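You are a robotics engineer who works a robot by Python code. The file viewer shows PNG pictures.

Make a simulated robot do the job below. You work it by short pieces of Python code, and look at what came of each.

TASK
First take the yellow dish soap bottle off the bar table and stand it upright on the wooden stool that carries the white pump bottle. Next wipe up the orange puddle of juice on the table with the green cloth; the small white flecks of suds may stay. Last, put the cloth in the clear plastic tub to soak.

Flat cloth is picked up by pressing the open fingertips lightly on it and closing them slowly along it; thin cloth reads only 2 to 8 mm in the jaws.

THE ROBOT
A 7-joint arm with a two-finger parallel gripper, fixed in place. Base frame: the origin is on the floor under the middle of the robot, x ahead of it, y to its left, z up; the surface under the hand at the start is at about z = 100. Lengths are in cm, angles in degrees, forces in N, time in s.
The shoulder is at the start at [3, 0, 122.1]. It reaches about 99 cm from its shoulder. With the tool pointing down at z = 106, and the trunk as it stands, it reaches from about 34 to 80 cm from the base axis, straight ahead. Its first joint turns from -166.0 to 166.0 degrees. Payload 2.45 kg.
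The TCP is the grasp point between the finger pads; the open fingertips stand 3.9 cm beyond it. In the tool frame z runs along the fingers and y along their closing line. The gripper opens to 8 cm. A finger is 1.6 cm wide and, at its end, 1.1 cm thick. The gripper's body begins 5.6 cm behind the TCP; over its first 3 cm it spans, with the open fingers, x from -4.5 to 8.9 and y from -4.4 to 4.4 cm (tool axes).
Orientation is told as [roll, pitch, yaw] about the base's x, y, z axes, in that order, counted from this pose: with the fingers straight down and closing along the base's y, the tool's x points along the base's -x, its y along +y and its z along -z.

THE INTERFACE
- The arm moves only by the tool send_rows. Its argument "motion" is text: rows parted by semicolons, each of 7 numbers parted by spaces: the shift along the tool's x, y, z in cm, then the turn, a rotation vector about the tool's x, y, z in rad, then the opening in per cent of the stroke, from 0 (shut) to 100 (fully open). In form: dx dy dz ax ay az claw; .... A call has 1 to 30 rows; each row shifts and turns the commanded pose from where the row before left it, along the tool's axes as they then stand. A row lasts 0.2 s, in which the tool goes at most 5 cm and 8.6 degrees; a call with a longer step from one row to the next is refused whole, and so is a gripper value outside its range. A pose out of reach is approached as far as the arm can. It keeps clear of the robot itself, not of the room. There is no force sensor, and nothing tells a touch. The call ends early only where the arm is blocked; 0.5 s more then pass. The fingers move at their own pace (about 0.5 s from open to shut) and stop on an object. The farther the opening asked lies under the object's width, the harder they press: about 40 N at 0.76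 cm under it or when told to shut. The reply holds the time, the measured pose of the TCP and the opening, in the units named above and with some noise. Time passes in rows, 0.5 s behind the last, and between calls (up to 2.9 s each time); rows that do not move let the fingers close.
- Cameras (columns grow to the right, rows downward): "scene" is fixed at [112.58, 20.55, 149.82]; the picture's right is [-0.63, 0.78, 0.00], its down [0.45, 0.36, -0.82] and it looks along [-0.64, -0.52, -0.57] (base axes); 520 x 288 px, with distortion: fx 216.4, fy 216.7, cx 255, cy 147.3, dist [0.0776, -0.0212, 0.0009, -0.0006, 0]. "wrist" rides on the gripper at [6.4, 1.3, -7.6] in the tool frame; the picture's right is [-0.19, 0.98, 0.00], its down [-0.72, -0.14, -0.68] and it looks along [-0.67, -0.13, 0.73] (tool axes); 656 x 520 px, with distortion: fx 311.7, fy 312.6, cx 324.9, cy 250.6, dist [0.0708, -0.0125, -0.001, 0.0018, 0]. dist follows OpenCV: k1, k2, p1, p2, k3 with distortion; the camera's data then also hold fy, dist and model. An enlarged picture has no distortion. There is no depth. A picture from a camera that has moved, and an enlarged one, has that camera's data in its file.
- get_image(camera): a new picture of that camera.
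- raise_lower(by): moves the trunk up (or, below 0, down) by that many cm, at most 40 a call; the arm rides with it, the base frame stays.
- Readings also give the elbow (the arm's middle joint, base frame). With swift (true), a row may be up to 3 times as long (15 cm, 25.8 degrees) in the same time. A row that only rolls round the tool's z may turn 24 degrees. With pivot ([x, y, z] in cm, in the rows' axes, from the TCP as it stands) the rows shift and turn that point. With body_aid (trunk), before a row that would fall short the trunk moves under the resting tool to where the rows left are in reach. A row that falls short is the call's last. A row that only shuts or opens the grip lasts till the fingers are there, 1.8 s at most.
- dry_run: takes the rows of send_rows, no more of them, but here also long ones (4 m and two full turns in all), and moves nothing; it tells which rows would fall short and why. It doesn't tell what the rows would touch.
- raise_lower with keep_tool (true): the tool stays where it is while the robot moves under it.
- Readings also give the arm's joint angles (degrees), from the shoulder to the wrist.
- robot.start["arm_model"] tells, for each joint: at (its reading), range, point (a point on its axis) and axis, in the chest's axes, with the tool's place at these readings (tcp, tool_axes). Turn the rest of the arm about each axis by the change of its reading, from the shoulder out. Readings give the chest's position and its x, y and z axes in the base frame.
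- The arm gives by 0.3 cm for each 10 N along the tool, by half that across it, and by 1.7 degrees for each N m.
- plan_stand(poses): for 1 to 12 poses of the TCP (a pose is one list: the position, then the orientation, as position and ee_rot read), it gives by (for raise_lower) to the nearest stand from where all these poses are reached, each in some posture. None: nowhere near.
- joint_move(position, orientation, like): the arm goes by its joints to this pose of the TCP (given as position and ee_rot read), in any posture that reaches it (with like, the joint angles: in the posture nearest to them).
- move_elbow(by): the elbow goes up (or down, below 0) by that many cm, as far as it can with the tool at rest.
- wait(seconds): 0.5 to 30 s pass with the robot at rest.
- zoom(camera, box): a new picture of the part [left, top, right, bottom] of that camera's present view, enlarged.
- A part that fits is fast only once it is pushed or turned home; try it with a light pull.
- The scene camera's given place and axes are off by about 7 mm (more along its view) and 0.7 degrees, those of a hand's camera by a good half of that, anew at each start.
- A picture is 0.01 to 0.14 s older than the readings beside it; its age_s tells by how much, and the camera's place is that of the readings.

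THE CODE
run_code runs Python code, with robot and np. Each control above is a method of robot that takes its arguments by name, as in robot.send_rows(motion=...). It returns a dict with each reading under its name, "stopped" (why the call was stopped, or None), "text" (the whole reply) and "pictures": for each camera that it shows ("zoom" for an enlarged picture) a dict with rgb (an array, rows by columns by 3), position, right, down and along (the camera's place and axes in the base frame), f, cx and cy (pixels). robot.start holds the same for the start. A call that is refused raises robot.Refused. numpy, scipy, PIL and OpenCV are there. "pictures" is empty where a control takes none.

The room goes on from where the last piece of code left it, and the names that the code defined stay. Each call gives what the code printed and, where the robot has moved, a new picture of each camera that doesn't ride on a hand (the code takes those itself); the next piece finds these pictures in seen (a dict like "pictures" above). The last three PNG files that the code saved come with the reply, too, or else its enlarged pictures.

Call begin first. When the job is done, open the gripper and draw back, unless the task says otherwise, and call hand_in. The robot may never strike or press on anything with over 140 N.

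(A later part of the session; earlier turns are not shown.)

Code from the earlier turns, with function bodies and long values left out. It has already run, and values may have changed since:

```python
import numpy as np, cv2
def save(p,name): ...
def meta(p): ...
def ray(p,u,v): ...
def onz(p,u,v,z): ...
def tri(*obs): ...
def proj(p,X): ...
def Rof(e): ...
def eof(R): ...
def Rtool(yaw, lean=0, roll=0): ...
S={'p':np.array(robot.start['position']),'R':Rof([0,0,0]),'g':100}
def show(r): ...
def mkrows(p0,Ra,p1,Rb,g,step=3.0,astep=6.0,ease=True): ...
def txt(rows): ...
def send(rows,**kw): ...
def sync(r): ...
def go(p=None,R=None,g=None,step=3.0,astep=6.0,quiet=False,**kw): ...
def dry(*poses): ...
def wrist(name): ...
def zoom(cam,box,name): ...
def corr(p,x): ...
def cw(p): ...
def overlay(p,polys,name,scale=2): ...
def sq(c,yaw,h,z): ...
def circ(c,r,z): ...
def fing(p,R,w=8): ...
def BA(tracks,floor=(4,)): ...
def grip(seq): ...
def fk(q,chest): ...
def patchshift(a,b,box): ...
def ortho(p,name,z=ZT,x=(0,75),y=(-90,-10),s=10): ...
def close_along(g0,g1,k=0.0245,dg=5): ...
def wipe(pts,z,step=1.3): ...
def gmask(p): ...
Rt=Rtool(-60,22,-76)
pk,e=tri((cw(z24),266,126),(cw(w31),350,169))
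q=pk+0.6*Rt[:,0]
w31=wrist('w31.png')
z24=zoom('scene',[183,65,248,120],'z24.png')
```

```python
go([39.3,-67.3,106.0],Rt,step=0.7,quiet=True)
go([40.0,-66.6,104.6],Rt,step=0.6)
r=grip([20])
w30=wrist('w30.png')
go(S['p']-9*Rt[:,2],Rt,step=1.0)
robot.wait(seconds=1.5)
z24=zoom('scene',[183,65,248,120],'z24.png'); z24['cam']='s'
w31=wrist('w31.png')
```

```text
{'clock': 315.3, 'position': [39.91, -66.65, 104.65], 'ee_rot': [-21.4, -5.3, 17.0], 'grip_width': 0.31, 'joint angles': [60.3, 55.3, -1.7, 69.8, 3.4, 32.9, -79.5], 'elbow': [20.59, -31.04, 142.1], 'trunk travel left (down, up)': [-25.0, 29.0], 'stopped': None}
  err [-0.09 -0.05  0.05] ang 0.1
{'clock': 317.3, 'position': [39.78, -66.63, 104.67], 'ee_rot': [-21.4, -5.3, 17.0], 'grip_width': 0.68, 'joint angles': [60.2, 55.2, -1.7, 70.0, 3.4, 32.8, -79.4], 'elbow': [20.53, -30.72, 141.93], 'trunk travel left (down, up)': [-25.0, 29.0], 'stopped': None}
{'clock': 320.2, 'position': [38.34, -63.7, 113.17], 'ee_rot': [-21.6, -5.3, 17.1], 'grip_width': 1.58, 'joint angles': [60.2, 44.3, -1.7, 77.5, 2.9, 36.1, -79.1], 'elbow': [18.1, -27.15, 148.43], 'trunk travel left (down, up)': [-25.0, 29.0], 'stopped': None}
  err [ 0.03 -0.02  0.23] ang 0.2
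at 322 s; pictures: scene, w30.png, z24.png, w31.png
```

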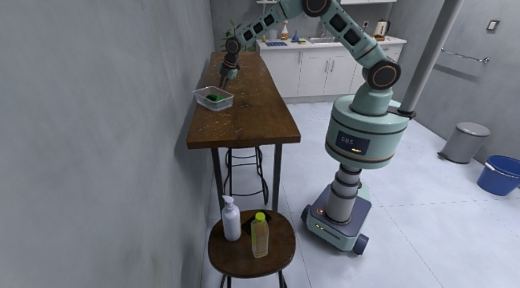

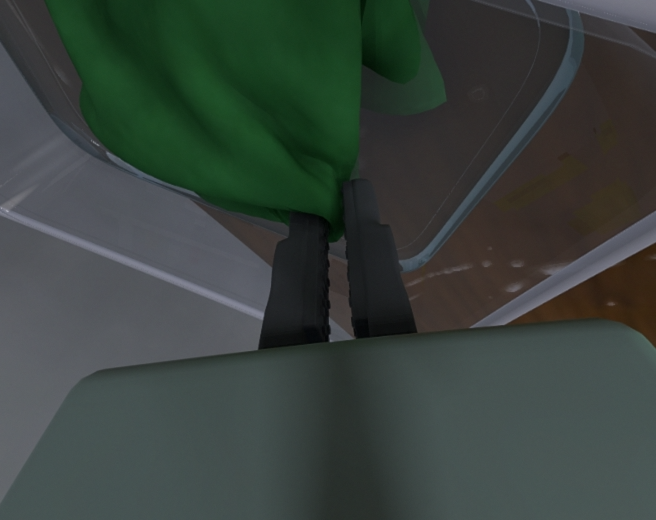

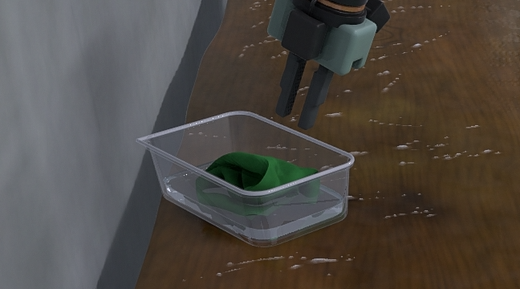

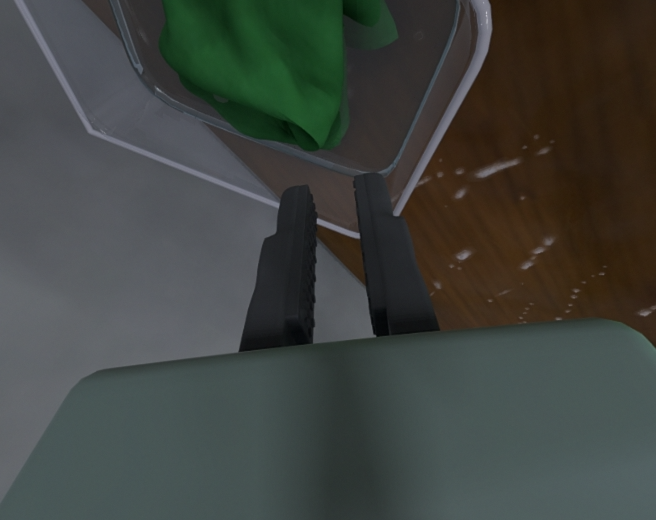

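```python
print(tri((cw(z24),270,159),(cw(w31),322,145)))
go([34,-56,126],Rt,g=100,step=2.5,quiet=True)
go([26,-48,128],Rtool(-58,0),quiet=True)
w32=wrist('w32.png')
go([30,-36,134],Rtool(-50,0))
robot.wait(seconds=2)
z25=zoom('scene',[175,65,315,155],'z25.png')
z26=zoom('scene',[180,180,320,288],'z26.png')
```

```text
(array([ 40.03, -66.45, 106.88]), [0.29, 0.29])
{'clock': 329.3, 'position': [30.03, -35.86, 134.11], 'ee_rot': [0.3, -0.1, -50.2], 'grip_width': 8.0, 'joint angles': [37.8, 6.0, -16.7, 101.9, 2.1, 72.3, -4.9], 'elbow': [8.56, -5.78, 161.86], 'trunk travel left (down, up)': [-25.0, 29.0], 'stopped': None}
  err [0.03 0.14 0.11] ang 0.4
at 331 s; pictures: scene, w32.png, z25.png, z26.png
```

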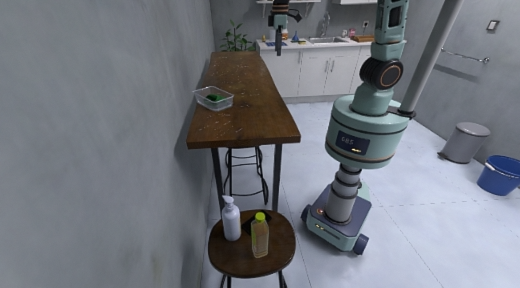

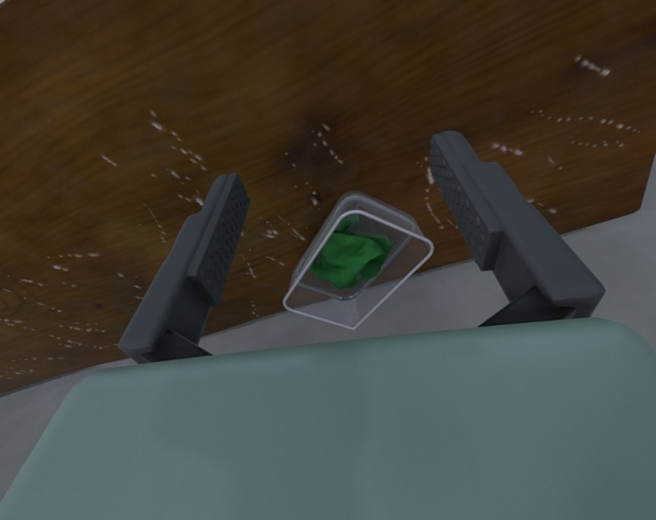

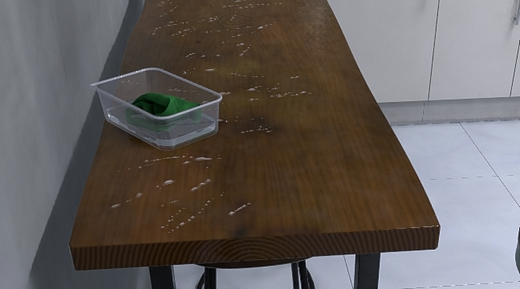

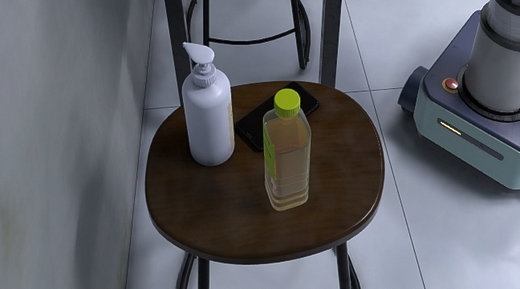

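Request:
hand_in()

```text
Handed in.
```

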